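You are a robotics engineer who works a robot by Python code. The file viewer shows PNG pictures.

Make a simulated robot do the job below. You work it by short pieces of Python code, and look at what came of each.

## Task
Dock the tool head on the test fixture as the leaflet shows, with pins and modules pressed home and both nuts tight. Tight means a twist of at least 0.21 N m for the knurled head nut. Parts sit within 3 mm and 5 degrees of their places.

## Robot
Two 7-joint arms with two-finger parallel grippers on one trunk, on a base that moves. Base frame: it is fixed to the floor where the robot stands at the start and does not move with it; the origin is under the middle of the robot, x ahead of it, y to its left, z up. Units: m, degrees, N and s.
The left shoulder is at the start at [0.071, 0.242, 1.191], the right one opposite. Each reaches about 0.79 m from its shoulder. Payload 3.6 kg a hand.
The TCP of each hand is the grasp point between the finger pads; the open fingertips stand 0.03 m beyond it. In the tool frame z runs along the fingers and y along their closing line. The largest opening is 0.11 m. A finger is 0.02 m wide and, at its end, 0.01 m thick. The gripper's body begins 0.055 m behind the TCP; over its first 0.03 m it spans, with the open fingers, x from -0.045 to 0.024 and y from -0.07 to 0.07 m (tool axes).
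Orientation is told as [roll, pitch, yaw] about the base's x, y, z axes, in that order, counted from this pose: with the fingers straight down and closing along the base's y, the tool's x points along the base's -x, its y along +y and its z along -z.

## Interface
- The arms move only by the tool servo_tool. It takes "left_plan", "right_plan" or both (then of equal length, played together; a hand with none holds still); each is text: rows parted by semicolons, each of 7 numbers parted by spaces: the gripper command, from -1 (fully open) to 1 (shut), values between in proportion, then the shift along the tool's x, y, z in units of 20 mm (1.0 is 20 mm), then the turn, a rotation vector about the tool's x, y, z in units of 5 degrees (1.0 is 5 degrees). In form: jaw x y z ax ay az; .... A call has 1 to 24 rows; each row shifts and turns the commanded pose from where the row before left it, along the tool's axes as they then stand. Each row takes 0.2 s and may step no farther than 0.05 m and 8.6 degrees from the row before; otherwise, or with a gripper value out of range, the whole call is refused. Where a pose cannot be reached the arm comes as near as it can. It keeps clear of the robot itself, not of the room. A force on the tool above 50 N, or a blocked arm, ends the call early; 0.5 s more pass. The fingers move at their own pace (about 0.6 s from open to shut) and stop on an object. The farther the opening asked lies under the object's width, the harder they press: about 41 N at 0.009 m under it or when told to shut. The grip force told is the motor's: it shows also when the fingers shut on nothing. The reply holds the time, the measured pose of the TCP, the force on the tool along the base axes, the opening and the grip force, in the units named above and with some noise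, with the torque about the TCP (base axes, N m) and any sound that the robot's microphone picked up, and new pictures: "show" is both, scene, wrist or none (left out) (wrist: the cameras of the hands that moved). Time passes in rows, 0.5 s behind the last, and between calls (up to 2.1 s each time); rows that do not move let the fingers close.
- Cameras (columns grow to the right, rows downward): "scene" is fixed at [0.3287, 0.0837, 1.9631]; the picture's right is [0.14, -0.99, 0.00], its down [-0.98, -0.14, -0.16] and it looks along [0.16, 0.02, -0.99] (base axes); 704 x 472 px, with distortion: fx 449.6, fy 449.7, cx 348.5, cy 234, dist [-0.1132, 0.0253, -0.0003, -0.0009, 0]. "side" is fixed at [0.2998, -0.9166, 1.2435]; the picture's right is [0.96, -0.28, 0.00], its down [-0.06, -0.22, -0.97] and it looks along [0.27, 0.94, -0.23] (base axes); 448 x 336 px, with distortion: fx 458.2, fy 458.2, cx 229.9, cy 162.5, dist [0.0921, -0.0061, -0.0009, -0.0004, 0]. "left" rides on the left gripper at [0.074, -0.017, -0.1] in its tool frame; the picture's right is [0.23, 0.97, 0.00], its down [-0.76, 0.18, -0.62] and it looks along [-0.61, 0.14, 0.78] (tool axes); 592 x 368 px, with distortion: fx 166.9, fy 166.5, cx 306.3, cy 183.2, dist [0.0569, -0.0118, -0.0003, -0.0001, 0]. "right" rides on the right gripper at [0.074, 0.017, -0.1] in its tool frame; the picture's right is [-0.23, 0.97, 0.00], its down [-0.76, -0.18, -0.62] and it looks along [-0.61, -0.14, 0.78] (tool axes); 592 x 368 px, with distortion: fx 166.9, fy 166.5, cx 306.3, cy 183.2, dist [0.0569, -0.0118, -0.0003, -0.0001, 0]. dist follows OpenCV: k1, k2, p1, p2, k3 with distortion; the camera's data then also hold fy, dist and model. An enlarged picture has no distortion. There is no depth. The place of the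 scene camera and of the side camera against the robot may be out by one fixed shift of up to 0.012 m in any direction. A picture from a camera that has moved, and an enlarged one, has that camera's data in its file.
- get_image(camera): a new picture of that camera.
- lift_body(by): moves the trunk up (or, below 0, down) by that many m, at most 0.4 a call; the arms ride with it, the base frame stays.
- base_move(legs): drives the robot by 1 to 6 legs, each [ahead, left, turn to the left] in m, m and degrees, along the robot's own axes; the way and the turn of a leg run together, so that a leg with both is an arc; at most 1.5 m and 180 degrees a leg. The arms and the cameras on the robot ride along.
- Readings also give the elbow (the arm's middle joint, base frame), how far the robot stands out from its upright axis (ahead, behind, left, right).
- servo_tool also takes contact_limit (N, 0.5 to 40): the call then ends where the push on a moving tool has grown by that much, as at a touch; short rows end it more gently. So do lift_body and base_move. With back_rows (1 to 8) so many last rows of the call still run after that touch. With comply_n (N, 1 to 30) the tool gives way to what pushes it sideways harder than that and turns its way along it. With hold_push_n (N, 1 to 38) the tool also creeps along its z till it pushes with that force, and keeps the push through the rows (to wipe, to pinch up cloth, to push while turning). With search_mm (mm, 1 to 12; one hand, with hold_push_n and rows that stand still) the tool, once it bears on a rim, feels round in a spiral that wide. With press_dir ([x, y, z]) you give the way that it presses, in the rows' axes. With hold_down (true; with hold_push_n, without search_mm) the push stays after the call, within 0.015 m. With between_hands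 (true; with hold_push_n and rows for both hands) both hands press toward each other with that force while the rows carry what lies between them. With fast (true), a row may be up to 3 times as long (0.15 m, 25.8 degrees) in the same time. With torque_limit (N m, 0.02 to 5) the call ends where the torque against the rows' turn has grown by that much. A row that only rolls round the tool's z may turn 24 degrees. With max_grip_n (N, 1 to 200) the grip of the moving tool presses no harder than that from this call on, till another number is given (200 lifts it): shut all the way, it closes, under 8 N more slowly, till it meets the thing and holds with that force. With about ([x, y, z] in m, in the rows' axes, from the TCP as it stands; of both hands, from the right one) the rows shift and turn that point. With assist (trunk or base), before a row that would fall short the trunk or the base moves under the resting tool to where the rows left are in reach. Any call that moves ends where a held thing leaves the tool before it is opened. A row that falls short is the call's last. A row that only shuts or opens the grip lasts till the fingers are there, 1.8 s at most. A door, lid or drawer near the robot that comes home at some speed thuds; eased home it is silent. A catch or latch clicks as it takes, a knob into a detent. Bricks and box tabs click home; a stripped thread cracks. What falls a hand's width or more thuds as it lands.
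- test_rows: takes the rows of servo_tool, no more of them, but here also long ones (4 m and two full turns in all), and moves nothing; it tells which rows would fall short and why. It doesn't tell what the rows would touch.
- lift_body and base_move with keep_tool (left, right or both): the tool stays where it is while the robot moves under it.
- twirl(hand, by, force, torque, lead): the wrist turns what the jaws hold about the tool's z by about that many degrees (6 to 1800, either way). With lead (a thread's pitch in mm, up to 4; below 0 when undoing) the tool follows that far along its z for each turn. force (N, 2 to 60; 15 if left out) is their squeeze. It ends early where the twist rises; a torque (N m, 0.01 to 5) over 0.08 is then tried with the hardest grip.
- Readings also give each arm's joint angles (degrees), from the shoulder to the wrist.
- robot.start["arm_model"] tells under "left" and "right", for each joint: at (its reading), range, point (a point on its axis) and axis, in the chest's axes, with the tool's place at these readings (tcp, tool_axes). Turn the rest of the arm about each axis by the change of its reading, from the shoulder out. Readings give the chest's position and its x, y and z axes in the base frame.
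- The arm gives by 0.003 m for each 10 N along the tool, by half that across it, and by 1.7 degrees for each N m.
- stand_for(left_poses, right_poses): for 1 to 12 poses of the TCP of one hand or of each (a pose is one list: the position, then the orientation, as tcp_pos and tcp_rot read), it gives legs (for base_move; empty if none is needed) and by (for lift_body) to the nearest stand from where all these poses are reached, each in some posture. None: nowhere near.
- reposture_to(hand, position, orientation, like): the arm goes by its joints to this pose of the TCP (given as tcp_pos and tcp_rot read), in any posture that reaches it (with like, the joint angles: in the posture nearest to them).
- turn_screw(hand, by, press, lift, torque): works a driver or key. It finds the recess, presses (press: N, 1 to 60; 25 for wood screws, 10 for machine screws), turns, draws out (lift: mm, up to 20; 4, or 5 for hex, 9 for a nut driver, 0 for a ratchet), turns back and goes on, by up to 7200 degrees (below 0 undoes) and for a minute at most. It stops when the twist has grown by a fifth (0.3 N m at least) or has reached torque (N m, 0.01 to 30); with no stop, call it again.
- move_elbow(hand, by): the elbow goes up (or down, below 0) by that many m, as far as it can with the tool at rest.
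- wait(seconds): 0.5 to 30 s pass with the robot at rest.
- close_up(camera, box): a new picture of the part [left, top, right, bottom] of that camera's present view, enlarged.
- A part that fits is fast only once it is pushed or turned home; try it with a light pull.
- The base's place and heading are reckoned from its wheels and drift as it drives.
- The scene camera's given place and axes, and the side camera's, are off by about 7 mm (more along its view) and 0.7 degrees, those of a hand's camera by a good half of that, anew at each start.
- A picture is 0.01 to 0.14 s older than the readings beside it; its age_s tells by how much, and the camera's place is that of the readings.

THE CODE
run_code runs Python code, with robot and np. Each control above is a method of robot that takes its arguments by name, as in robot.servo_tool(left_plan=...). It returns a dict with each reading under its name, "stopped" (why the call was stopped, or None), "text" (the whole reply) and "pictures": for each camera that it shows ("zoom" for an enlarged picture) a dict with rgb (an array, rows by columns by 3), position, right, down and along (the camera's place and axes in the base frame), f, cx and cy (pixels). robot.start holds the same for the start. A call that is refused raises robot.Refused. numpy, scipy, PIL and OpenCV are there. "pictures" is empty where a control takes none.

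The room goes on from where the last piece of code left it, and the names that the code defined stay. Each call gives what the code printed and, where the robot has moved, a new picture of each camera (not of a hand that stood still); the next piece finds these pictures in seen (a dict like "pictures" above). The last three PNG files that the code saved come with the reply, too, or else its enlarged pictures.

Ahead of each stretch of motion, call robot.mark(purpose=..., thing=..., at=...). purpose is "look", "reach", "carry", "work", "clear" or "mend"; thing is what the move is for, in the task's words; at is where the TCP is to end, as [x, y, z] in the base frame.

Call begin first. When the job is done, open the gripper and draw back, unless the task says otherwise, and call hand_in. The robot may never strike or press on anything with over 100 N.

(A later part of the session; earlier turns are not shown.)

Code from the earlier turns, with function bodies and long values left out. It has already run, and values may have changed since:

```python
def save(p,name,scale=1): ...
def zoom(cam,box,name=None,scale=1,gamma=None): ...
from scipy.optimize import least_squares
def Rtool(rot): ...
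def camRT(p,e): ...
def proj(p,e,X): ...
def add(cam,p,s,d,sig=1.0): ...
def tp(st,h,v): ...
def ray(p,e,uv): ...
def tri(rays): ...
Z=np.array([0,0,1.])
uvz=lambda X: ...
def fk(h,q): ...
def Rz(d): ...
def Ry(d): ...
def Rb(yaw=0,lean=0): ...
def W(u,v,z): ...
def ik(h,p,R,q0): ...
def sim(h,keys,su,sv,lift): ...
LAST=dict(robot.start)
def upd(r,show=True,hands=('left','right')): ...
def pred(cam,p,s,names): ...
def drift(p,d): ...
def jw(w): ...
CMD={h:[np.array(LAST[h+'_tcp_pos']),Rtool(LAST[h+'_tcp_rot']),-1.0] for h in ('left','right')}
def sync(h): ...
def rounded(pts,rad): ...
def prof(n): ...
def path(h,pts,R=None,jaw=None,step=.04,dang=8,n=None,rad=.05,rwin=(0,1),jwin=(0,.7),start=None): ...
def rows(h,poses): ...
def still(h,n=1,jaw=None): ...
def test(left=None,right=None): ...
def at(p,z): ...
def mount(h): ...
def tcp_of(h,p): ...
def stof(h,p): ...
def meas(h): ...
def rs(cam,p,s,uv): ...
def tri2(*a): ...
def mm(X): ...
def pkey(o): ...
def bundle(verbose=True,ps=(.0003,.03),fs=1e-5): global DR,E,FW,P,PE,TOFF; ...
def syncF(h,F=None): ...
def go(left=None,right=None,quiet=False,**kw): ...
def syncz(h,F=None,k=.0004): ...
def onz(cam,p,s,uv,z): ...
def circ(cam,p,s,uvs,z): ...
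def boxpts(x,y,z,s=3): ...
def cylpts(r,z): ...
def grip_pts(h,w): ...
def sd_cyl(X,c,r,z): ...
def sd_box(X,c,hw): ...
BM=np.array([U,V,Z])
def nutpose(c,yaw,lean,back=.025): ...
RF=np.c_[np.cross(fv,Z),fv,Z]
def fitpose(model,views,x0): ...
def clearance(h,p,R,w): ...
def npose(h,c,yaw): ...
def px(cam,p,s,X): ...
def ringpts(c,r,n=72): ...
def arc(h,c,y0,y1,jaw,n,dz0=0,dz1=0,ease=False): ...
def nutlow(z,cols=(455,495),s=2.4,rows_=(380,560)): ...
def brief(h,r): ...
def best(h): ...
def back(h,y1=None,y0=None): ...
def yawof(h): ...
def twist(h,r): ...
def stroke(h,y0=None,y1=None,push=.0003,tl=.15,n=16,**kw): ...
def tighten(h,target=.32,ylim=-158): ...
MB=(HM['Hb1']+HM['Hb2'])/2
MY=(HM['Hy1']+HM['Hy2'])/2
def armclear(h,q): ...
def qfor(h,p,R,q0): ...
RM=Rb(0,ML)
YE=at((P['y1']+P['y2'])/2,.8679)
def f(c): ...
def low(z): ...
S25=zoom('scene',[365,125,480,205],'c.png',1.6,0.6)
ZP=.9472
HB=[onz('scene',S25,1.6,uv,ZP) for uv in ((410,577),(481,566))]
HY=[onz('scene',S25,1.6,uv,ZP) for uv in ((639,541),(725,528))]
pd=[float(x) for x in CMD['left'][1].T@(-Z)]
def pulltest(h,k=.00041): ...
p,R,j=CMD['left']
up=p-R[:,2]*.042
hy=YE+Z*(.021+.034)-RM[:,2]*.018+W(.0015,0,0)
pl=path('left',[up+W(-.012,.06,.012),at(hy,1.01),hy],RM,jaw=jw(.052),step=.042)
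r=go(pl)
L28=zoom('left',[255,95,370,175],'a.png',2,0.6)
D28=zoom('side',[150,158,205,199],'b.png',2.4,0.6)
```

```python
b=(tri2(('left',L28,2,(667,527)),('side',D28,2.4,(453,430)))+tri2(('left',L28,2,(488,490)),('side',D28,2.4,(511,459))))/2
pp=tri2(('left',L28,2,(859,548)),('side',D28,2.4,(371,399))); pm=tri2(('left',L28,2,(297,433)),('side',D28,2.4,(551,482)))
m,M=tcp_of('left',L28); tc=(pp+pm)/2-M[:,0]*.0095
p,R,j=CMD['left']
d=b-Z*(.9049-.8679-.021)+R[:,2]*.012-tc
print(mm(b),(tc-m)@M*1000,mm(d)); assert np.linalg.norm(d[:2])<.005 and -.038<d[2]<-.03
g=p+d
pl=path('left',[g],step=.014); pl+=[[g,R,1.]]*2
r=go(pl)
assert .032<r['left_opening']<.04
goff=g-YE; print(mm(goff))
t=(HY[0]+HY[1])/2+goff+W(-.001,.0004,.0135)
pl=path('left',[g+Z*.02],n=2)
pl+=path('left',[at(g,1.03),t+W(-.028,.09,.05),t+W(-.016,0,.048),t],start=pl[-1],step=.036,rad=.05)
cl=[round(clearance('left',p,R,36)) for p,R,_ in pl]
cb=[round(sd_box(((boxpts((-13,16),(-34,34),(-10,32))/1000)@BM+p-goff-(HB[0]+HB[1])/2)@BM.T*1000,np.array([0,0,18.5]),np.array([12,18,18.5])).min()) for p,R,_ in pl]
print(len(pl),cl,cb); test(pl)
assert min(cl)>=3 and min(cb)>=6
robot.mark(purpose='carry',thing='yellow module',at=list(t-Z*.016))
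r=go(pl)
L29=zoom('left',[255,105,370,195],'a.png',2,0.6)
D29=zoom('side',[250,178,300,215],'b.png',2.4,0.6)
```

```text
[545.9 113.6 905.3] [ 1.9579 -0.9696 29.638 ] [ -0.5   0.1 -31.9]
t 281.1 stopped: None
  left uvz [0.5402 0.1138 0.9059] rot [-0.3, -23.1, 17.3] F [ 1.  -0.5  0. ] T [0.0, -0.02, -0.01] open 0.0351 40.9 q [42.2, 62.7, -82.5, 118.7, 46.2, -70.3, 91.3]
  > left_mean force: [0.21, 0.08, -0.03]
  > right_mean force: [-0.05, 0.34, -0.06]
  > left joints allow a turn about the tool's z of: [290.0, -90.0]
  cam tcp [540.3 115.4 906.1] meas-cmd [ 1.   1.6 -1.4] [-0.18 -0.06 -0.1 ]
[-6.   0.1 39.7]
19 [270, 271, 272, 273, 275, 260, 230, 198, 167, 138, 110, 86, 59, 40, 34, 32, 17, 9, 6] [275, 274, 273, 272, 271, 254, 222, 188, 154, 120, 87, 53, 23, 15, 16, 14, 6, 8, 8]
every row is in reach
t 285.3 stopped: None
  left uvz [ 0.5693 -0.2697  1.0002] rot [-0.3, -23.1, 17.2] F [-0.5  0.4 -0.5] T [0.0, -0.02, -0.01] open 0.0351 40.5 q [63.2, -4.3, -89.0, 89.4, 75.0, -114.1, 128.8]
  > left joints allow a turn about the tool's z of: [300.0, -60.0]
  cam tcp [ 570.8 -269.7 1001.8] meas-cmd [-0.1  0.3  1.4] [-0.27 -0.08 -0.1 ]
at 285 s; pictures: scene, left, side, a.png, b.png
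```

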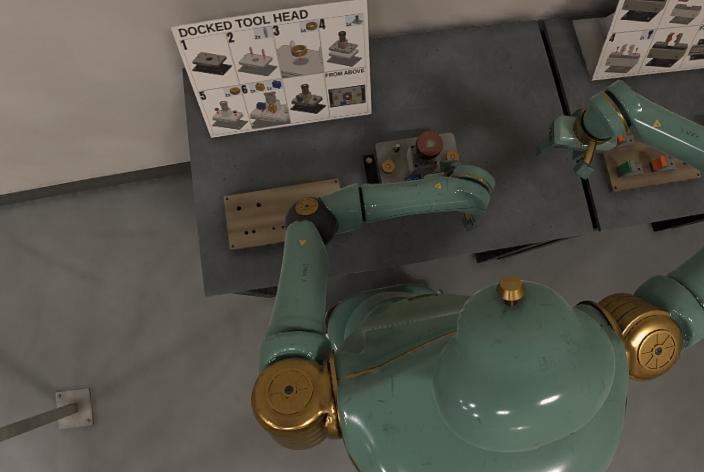

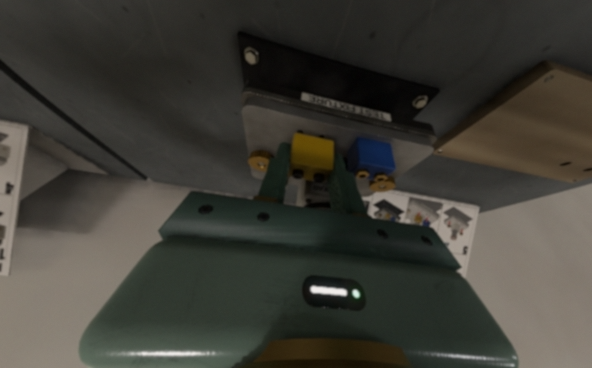

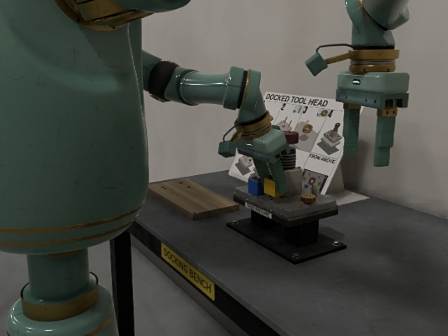

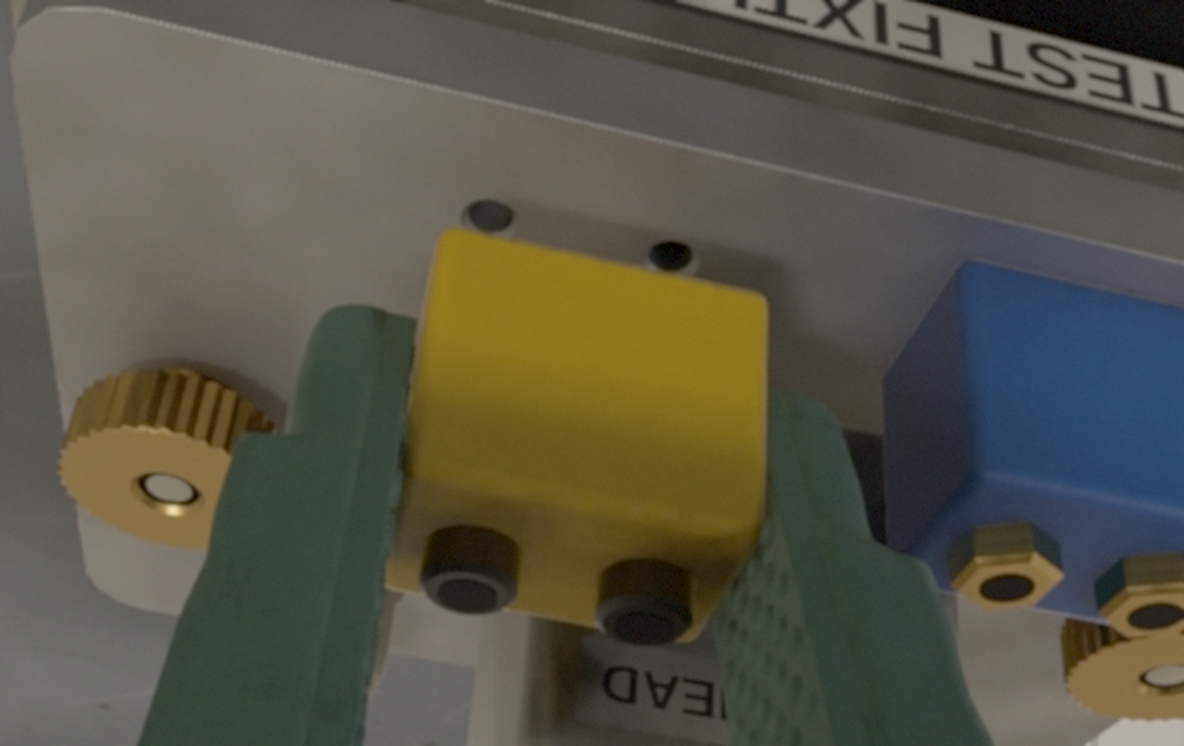

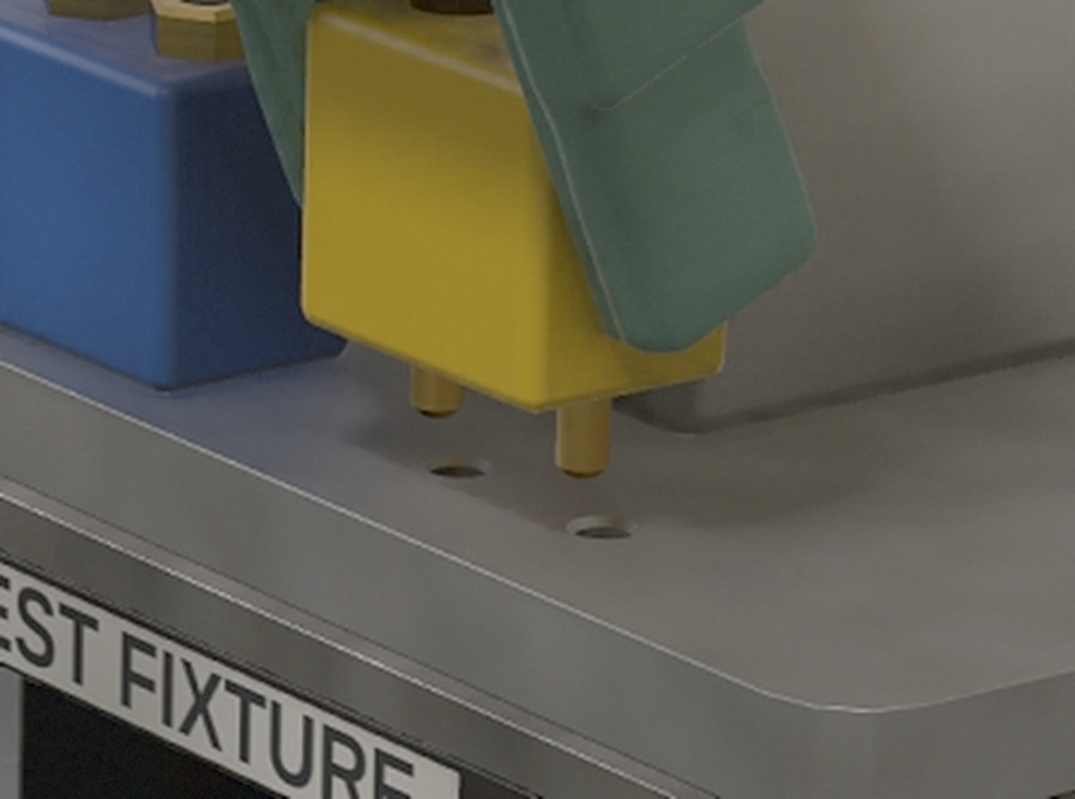

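```python
h1=tri2(('left',L29,2,(671,259)),('side',D29,2.4,(459,466))); h2=tri2(('left',L29,2,(489,220)),('side',D29,2.4,(602,527)))
e=(h1-h2)*[1,1,0]; e/=np.linalg.norm(e)
def f(x):
    c=x[:3]; ee=Rz(x[3]*100)@e
    return np.r_[px('side',D29,2.4,c+ee*.011)-(436,404),px('side',D29,2.4,c-ee*.011)-(582,464),px('left',L29,2,c+ee*.009+Z*x[4])-(648,627),px('left',L29,2,c-ee*.009+Z*x[4])-(469,596)]
s=least_squares(f,np.r_[(h1+h2)/2+Z*.006,0,.045],x_scale=.01)
d=(h1+h2)/2-s.x[:3]; print(mm(h1),mm(h2),mm(d),s.x[3]*100,s.x[4],s.fun.round(1))
assert np.linalg.norm(d[:2])<.003
p,R,j=CMD['left']; t=p+d*[1,1,0]; z0=t[2]+d[2]
R=Rz(float(np.clip(-s.x[3]*100*.6,-.6,.6)))@R
robot.mark(purpose='work',thing='yellow module',at=list(at(t,.986)))
pl=[[at(t,z0+dz),R,1.] for dz in (.005,.003,.001,-.0015,-.003)]
r=go(pl,contact_limit=10)
D30=zoom('side',[250,178,300,215],'b.png',2.4,0.6)
```

```text
[ 577.9 -260.7  947.8] [ 577.5 -282.8  948.1] [ 2.3 -1.2 -5.9] 0.9749856072181132 0.046523086808685256 [-0.6 -0.   0.5  0.  -0.8  0.9  0.7 -0.9]
t 286.7 stopped: None
  left uvz [ 0.5722 -0.2708  0.9924] rot [-0.3, -23.1, 16.7] F [ 0.2 -1.   4.4] T [-0.06, -0.03, 0.09] open 0.0351 40.7 q [62.5, -4.3, -89.3, 88.3, 73.2, -112.1, 126.7]
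  > left joints allow a turn about the tool's z of: [300.0, -60.0]
  cam tcp [ 572.1 -268.8  992.6] meas-cmd [-1.   2.5  1.1] [-0.25 -0.08 -0.21]
at 287 s; pictures: scene, left, side, b.png
```

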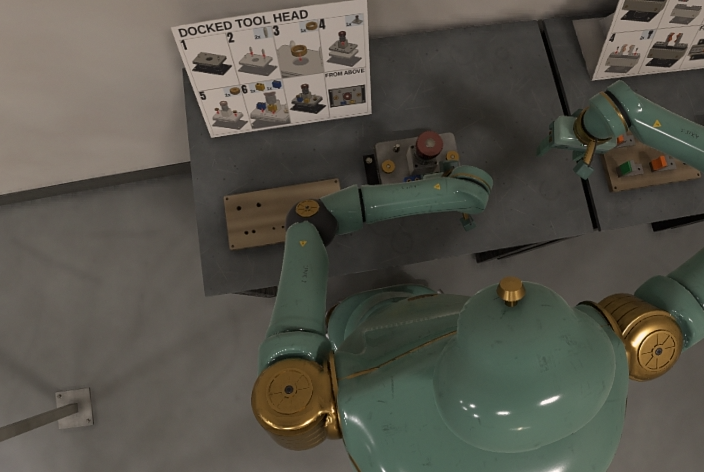

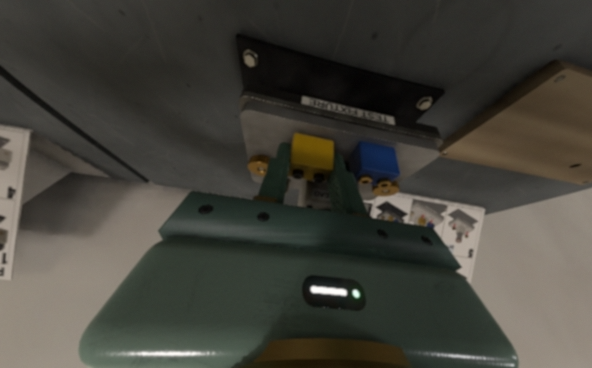

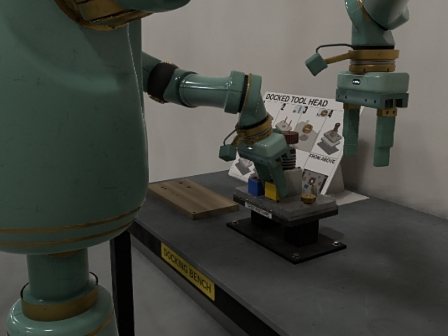

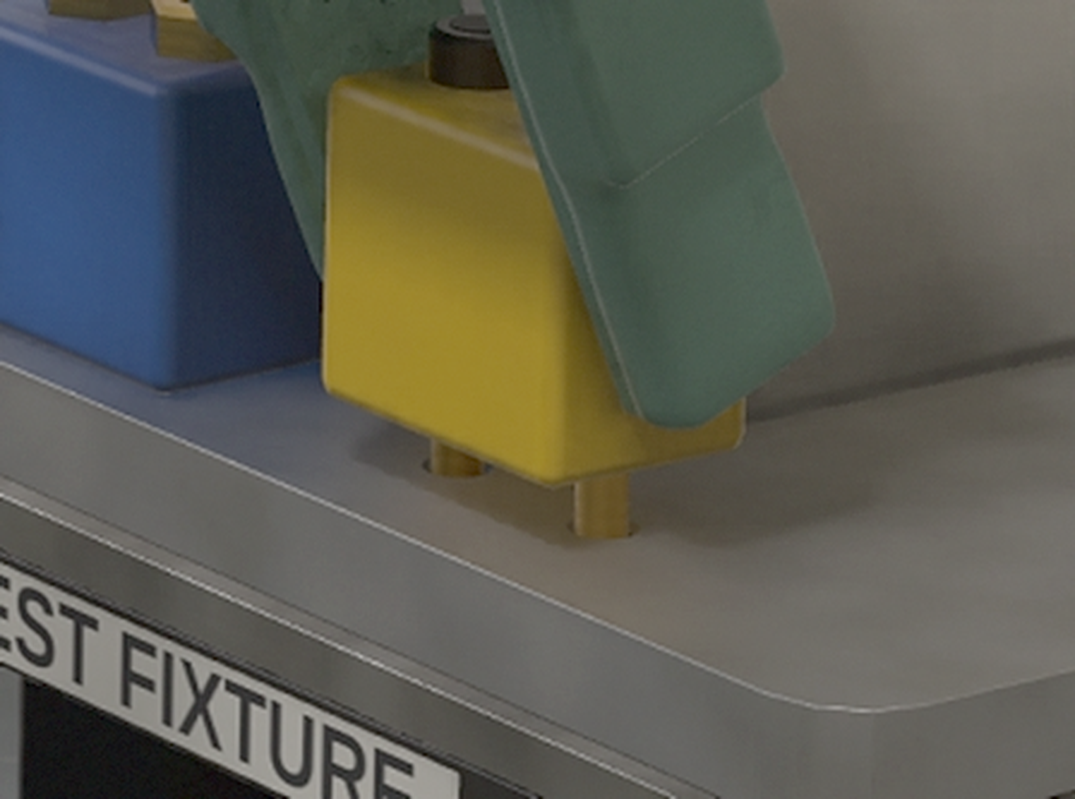

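```python
pd=[float(x) for x in CMD['left'][1].T@(-Z)]
r=go(still('left',10),hold_push_n=26,press_dir=pd)
D30=zoom('side',[250,178,300,215],'a.png',2.4,0.6)
if 'snap' in r['text']:
    F=pulltest('left',.00046)
    D30=zoom('side',[250,178,300,215],'b.png',2.4,0.6)
```

```text
t 288.8 stopped: None
  left uvz [ 0.5718 -0.271   0.9864] rot [-0.3, -23.3, 16.7] F [-0.   1.3 25.1] T [0.07, 0.1, 0.22] open 0.0351 40.9 q [61.7, -4.6, -89.7, 87.2, 71.7, -111.0, 126.0]
  > left_mean force: [-1.03, 0.59, 19.22]
  > right_mean force: [0.15, 0.0, -0.02]
  > left joints allow a turn about the tool's z of: [300.0, -60.0]
  > heard: snap
  cam tcp [ 572.5 -269.1  986.5] meas-cmd [-0.6  2.2 -5. ] [-0.05 -0.44  0.06]
F [-0.57, -2.54, -6.38] dz 0.0005061106228271273
289.7 None [ 572.2 -271.   986.6] [-0.3, -22.7, 16.9] F [-1.5 -2.8 -7.6] T [-0.06, 0.04, 0.18] 0.0351 41.2 []
at 290 s; pictures: scene, left, side, a.png, b.png
```

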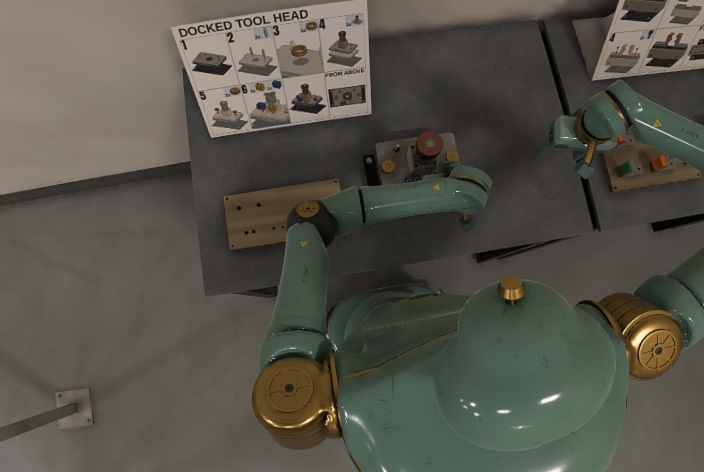

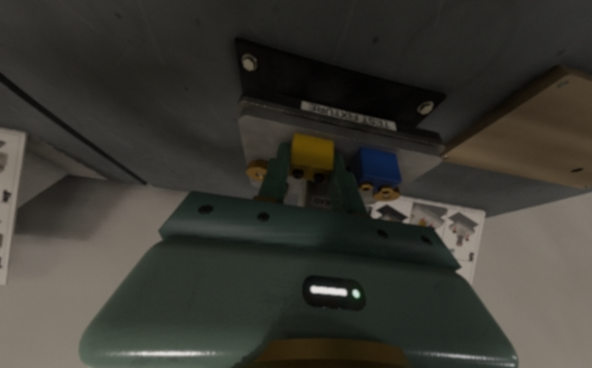

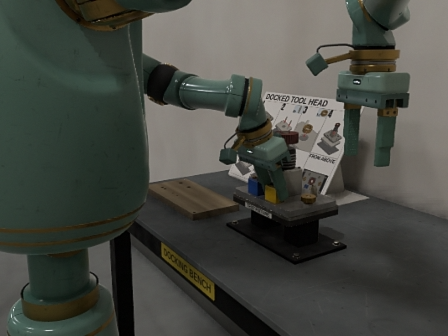

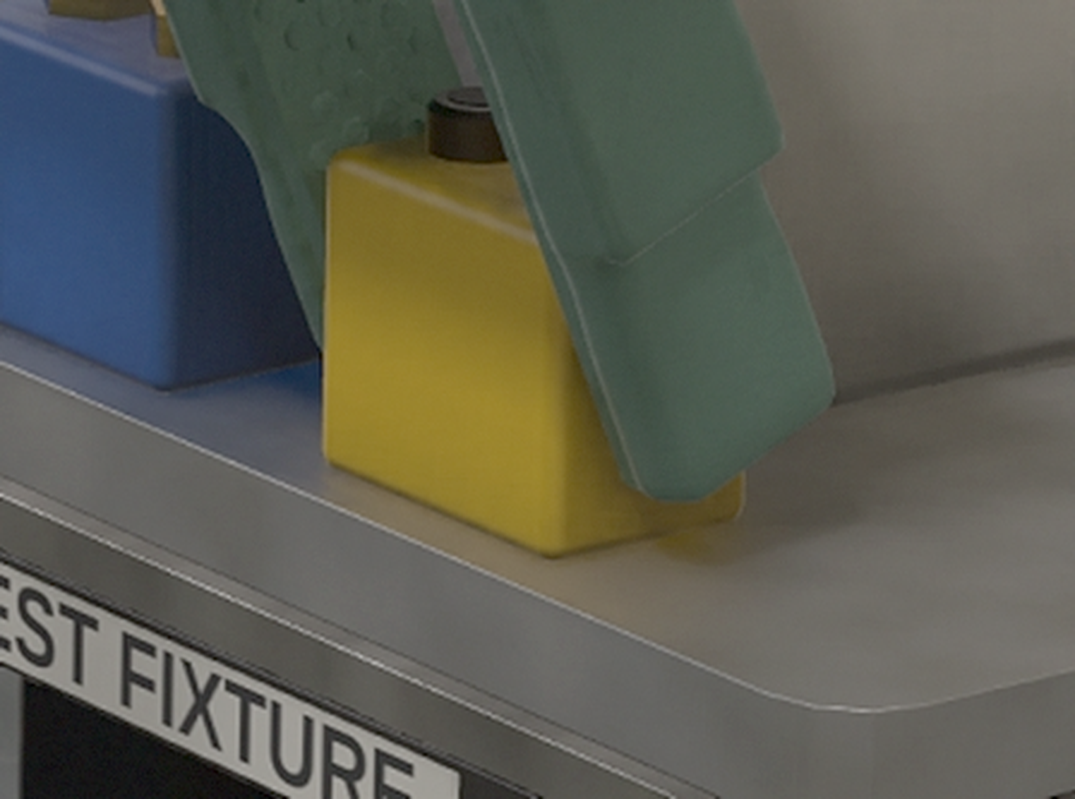

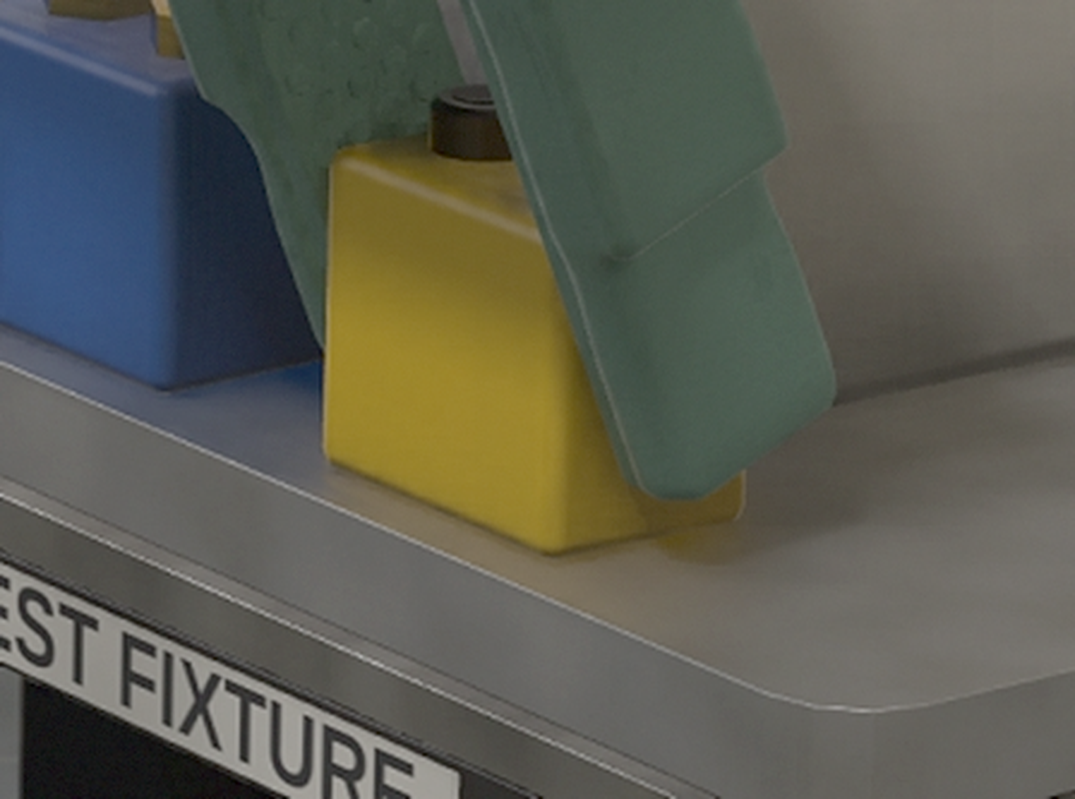

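```python
p,R,j=CMD['left']; p=p+W(0,-.0005,-.003); up=p-R[:,2]*.046
end=W(.51,.03,1.11)
robot.mark(purpose='clear',thing='yellow module',at=list(end))
pl=[[p,R,1.]]+[[p,R,jw(.042)]]*2; pl+=path('left',[up],start=pl[-1],n=3)
pl+=path('left',[up-R[:,2]*.04,end],Rb(0,8),jaw=-1,start=pl[-1],step=.042,jwin=(.15,.8),rwin=(.3,1))
pr=still('right',len(pl),-1.)
print(len(pl),[round(clearance('left',p,R,(1-j)*55)) for p,R,j in pl[1:]]); test(pl)
r=go(pl,pr)
S31=zoom('scene',[360,120,480,205],'a.png',1.6,0.6)
D31=zoom('side',[222,125,352,228],'b.png',2.4,0.6)
R31=zoom('right',[400,0,591,135],'c.png',2,0.6)
```

```text
17 [3, 3, 8, 17, 21, 27, 39, 44, 46, 60, 81, 105, 132, 165, 188, 198]
every row is in reach
t 293.8 stopped: None
  left uvz [0.5103 0.0326 1.1086] rot [0.0, -8.1, 17.0] F [-0.1  0.7  0.3] T [-0.02, -0.03, 0.01] open 0.1076 0.1 q [69.3, 53.6, -71.4, 137.0, 113.5, -121.1, 119.9]
  right uvz [ 0.5635 -0.5006  1.1098] rot [-0.1, 0.1, 2.5] F [ 0.   0.  -0.4] T [-0.02, 0.03, -0.01] open 0.1096 0.0 q [112.8, 68.3, -119.2, 118.1, -115.9, 92.4, -144.6]
  > left joints allow a turn about the tool's z of: [310.0, -50.0]
  > right joints allow a turn about the tool's z of: [320.0, -30.0]
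  cam tcp [ 511.5   33.3 1109.8] meas-cmd [ 1.5  3.3 -0.2] [ 0.01 -0.22 -0.39]
  cam tcp [ 562.1 -502.6 1109.3] meas-cmd [ 2.1 -2.6 -0.7] [0.08 0.16 0.15]
at 294 s; pictures: scene, right, left, side, a.png, b.png, c.png
```

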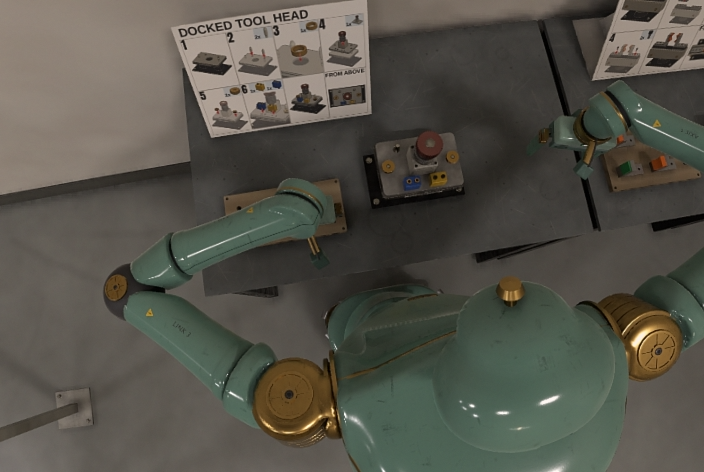

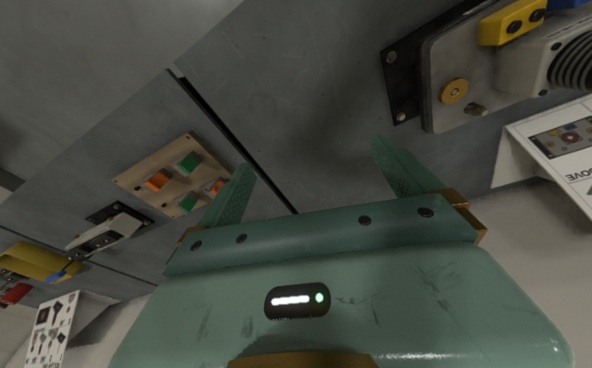

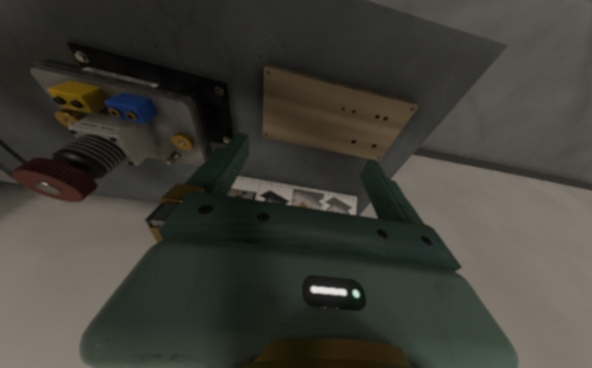

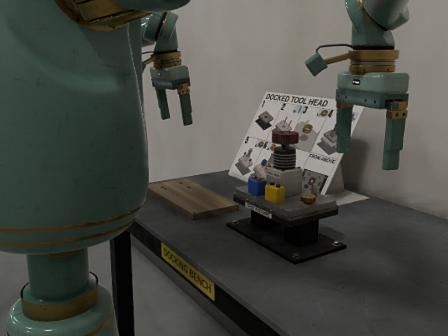

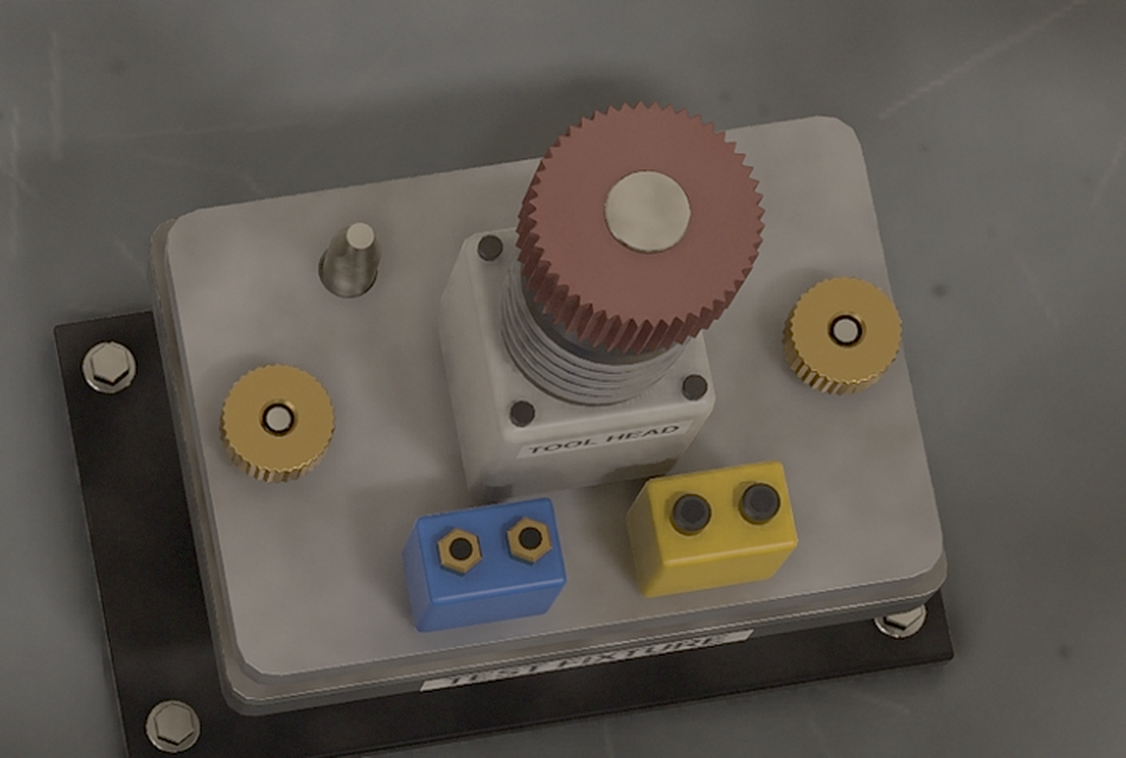

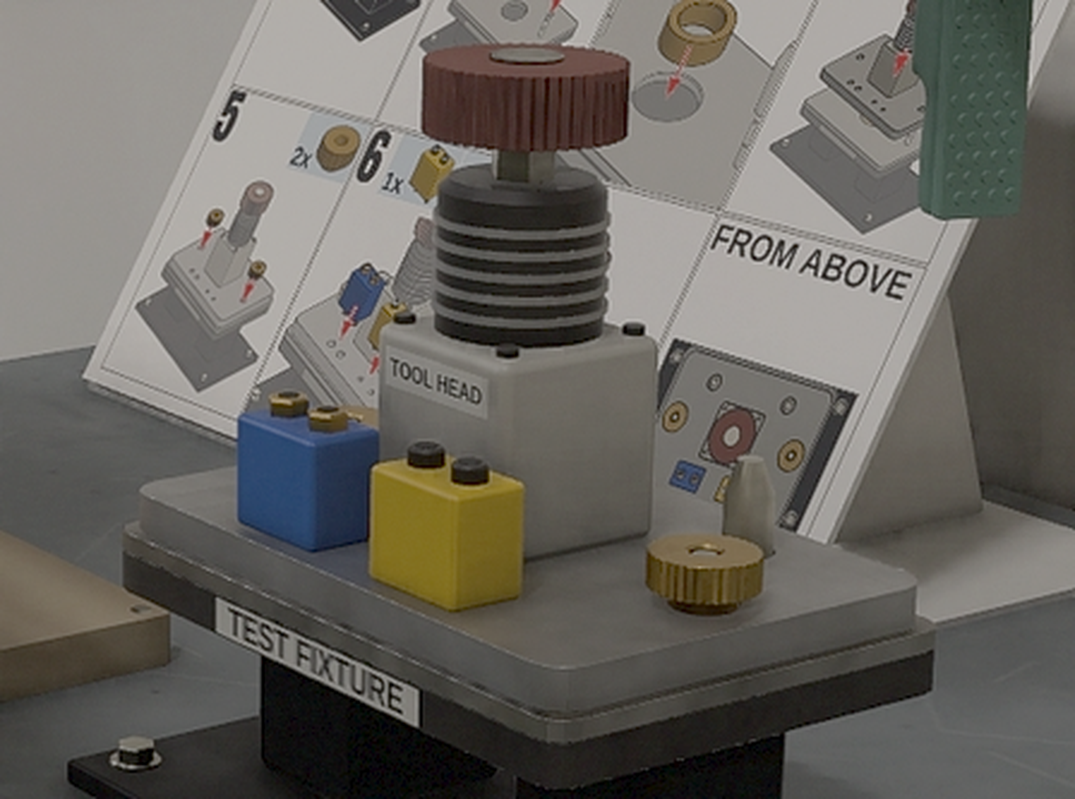

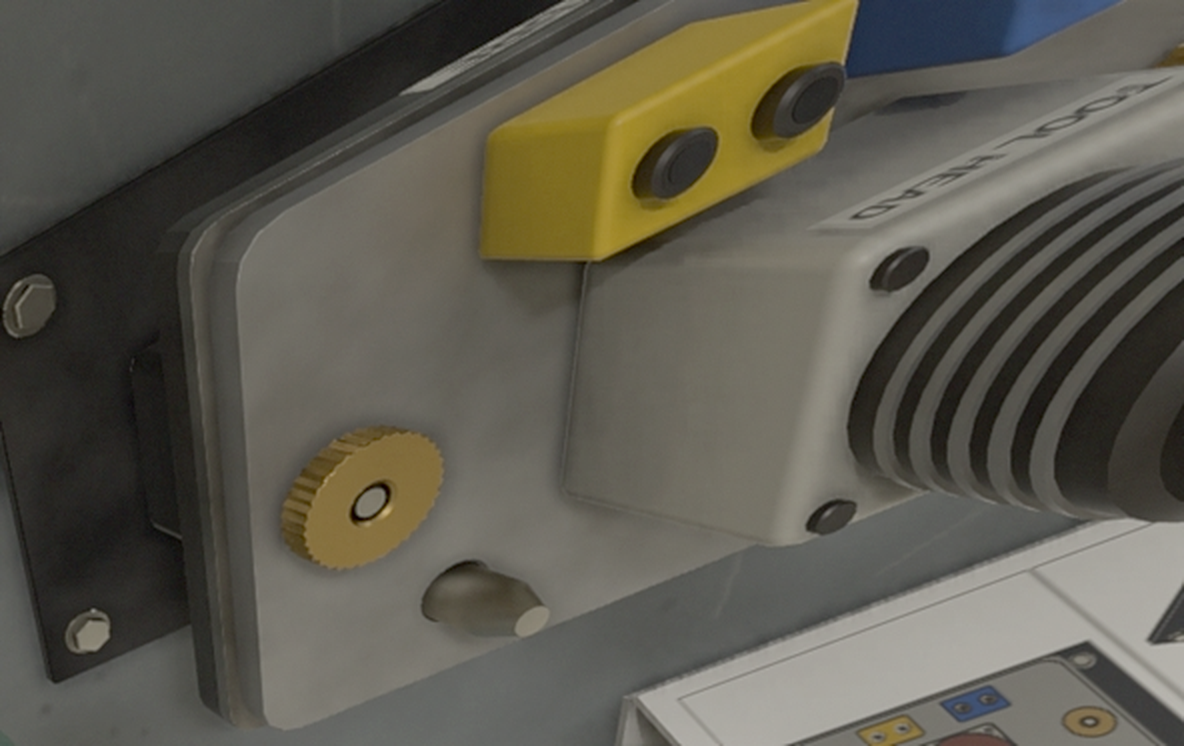

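```python
for nm,a,b in (('blue1',(460,549),(288,396)),('blue2',(530,537),(327,410)),('yel1',(691,512),(426,447)),('yel2',(760,501),(470,463)),('nutR',(846,329),(705,549)),('cap',(648,210),(527,54))):
    X=tri2(('scene',S31,1.6,a),('side',D31,2.4,b)); print(nm,((X-at(P['ctr'],ZP))@RF*1000).round(1))
print('expected blue',MB*1000,'h 36.8; yellow',MY*1000,'h 36.3-37; nut h 14.5; cap h 133')
S32=zoom('scene',[365,125,480,205])
for nm,(cx,cy) in (('L',(238,397)),('R',(842,302))):
    sl=np.s_[int(cy/1.6)-42:int(cy/1.6)+42,int(cx/1.6)-42:int(cx/1.6)+42]
    print(nm,np.corrcoef(S25['rgb'][sl].ravel(),S32['rgb'][sl].ravel())[0,1])
```

```text
blue1 [-47.9  39.8  37. ]
blue2 [-47.8  21.7  37.2]
yel1 [-47.5 -20.4  36.7]
yel2 [-47.5 -38.4  36.7]
nutR [  0.3 -75.9  15.2]
cap [  0.6   0.3 133.3]
expected blue [-47.6329  29.8134  -0.0328] h 36.8; yellow [-47.6956 -30.1124  -0.0338] h 36.3-37; nut h 14.5; cap h 133
L 0.9976977796406611
R 0.9982201845706016
at 294 s; pictures: 302_zoom.png
```

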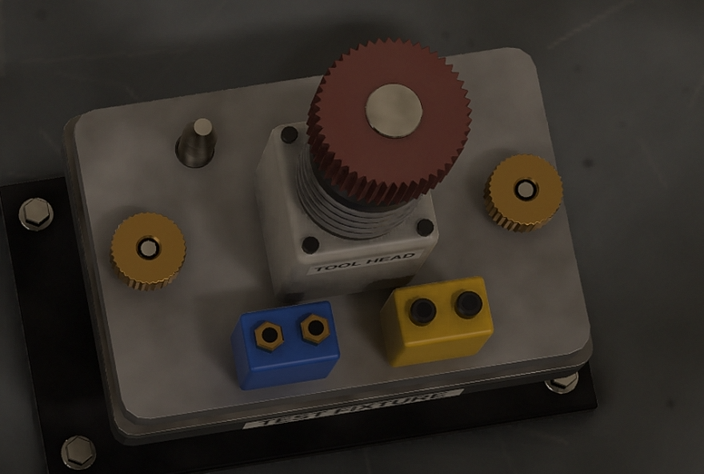

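Request:
hand_in()

```text
Handed in.
```

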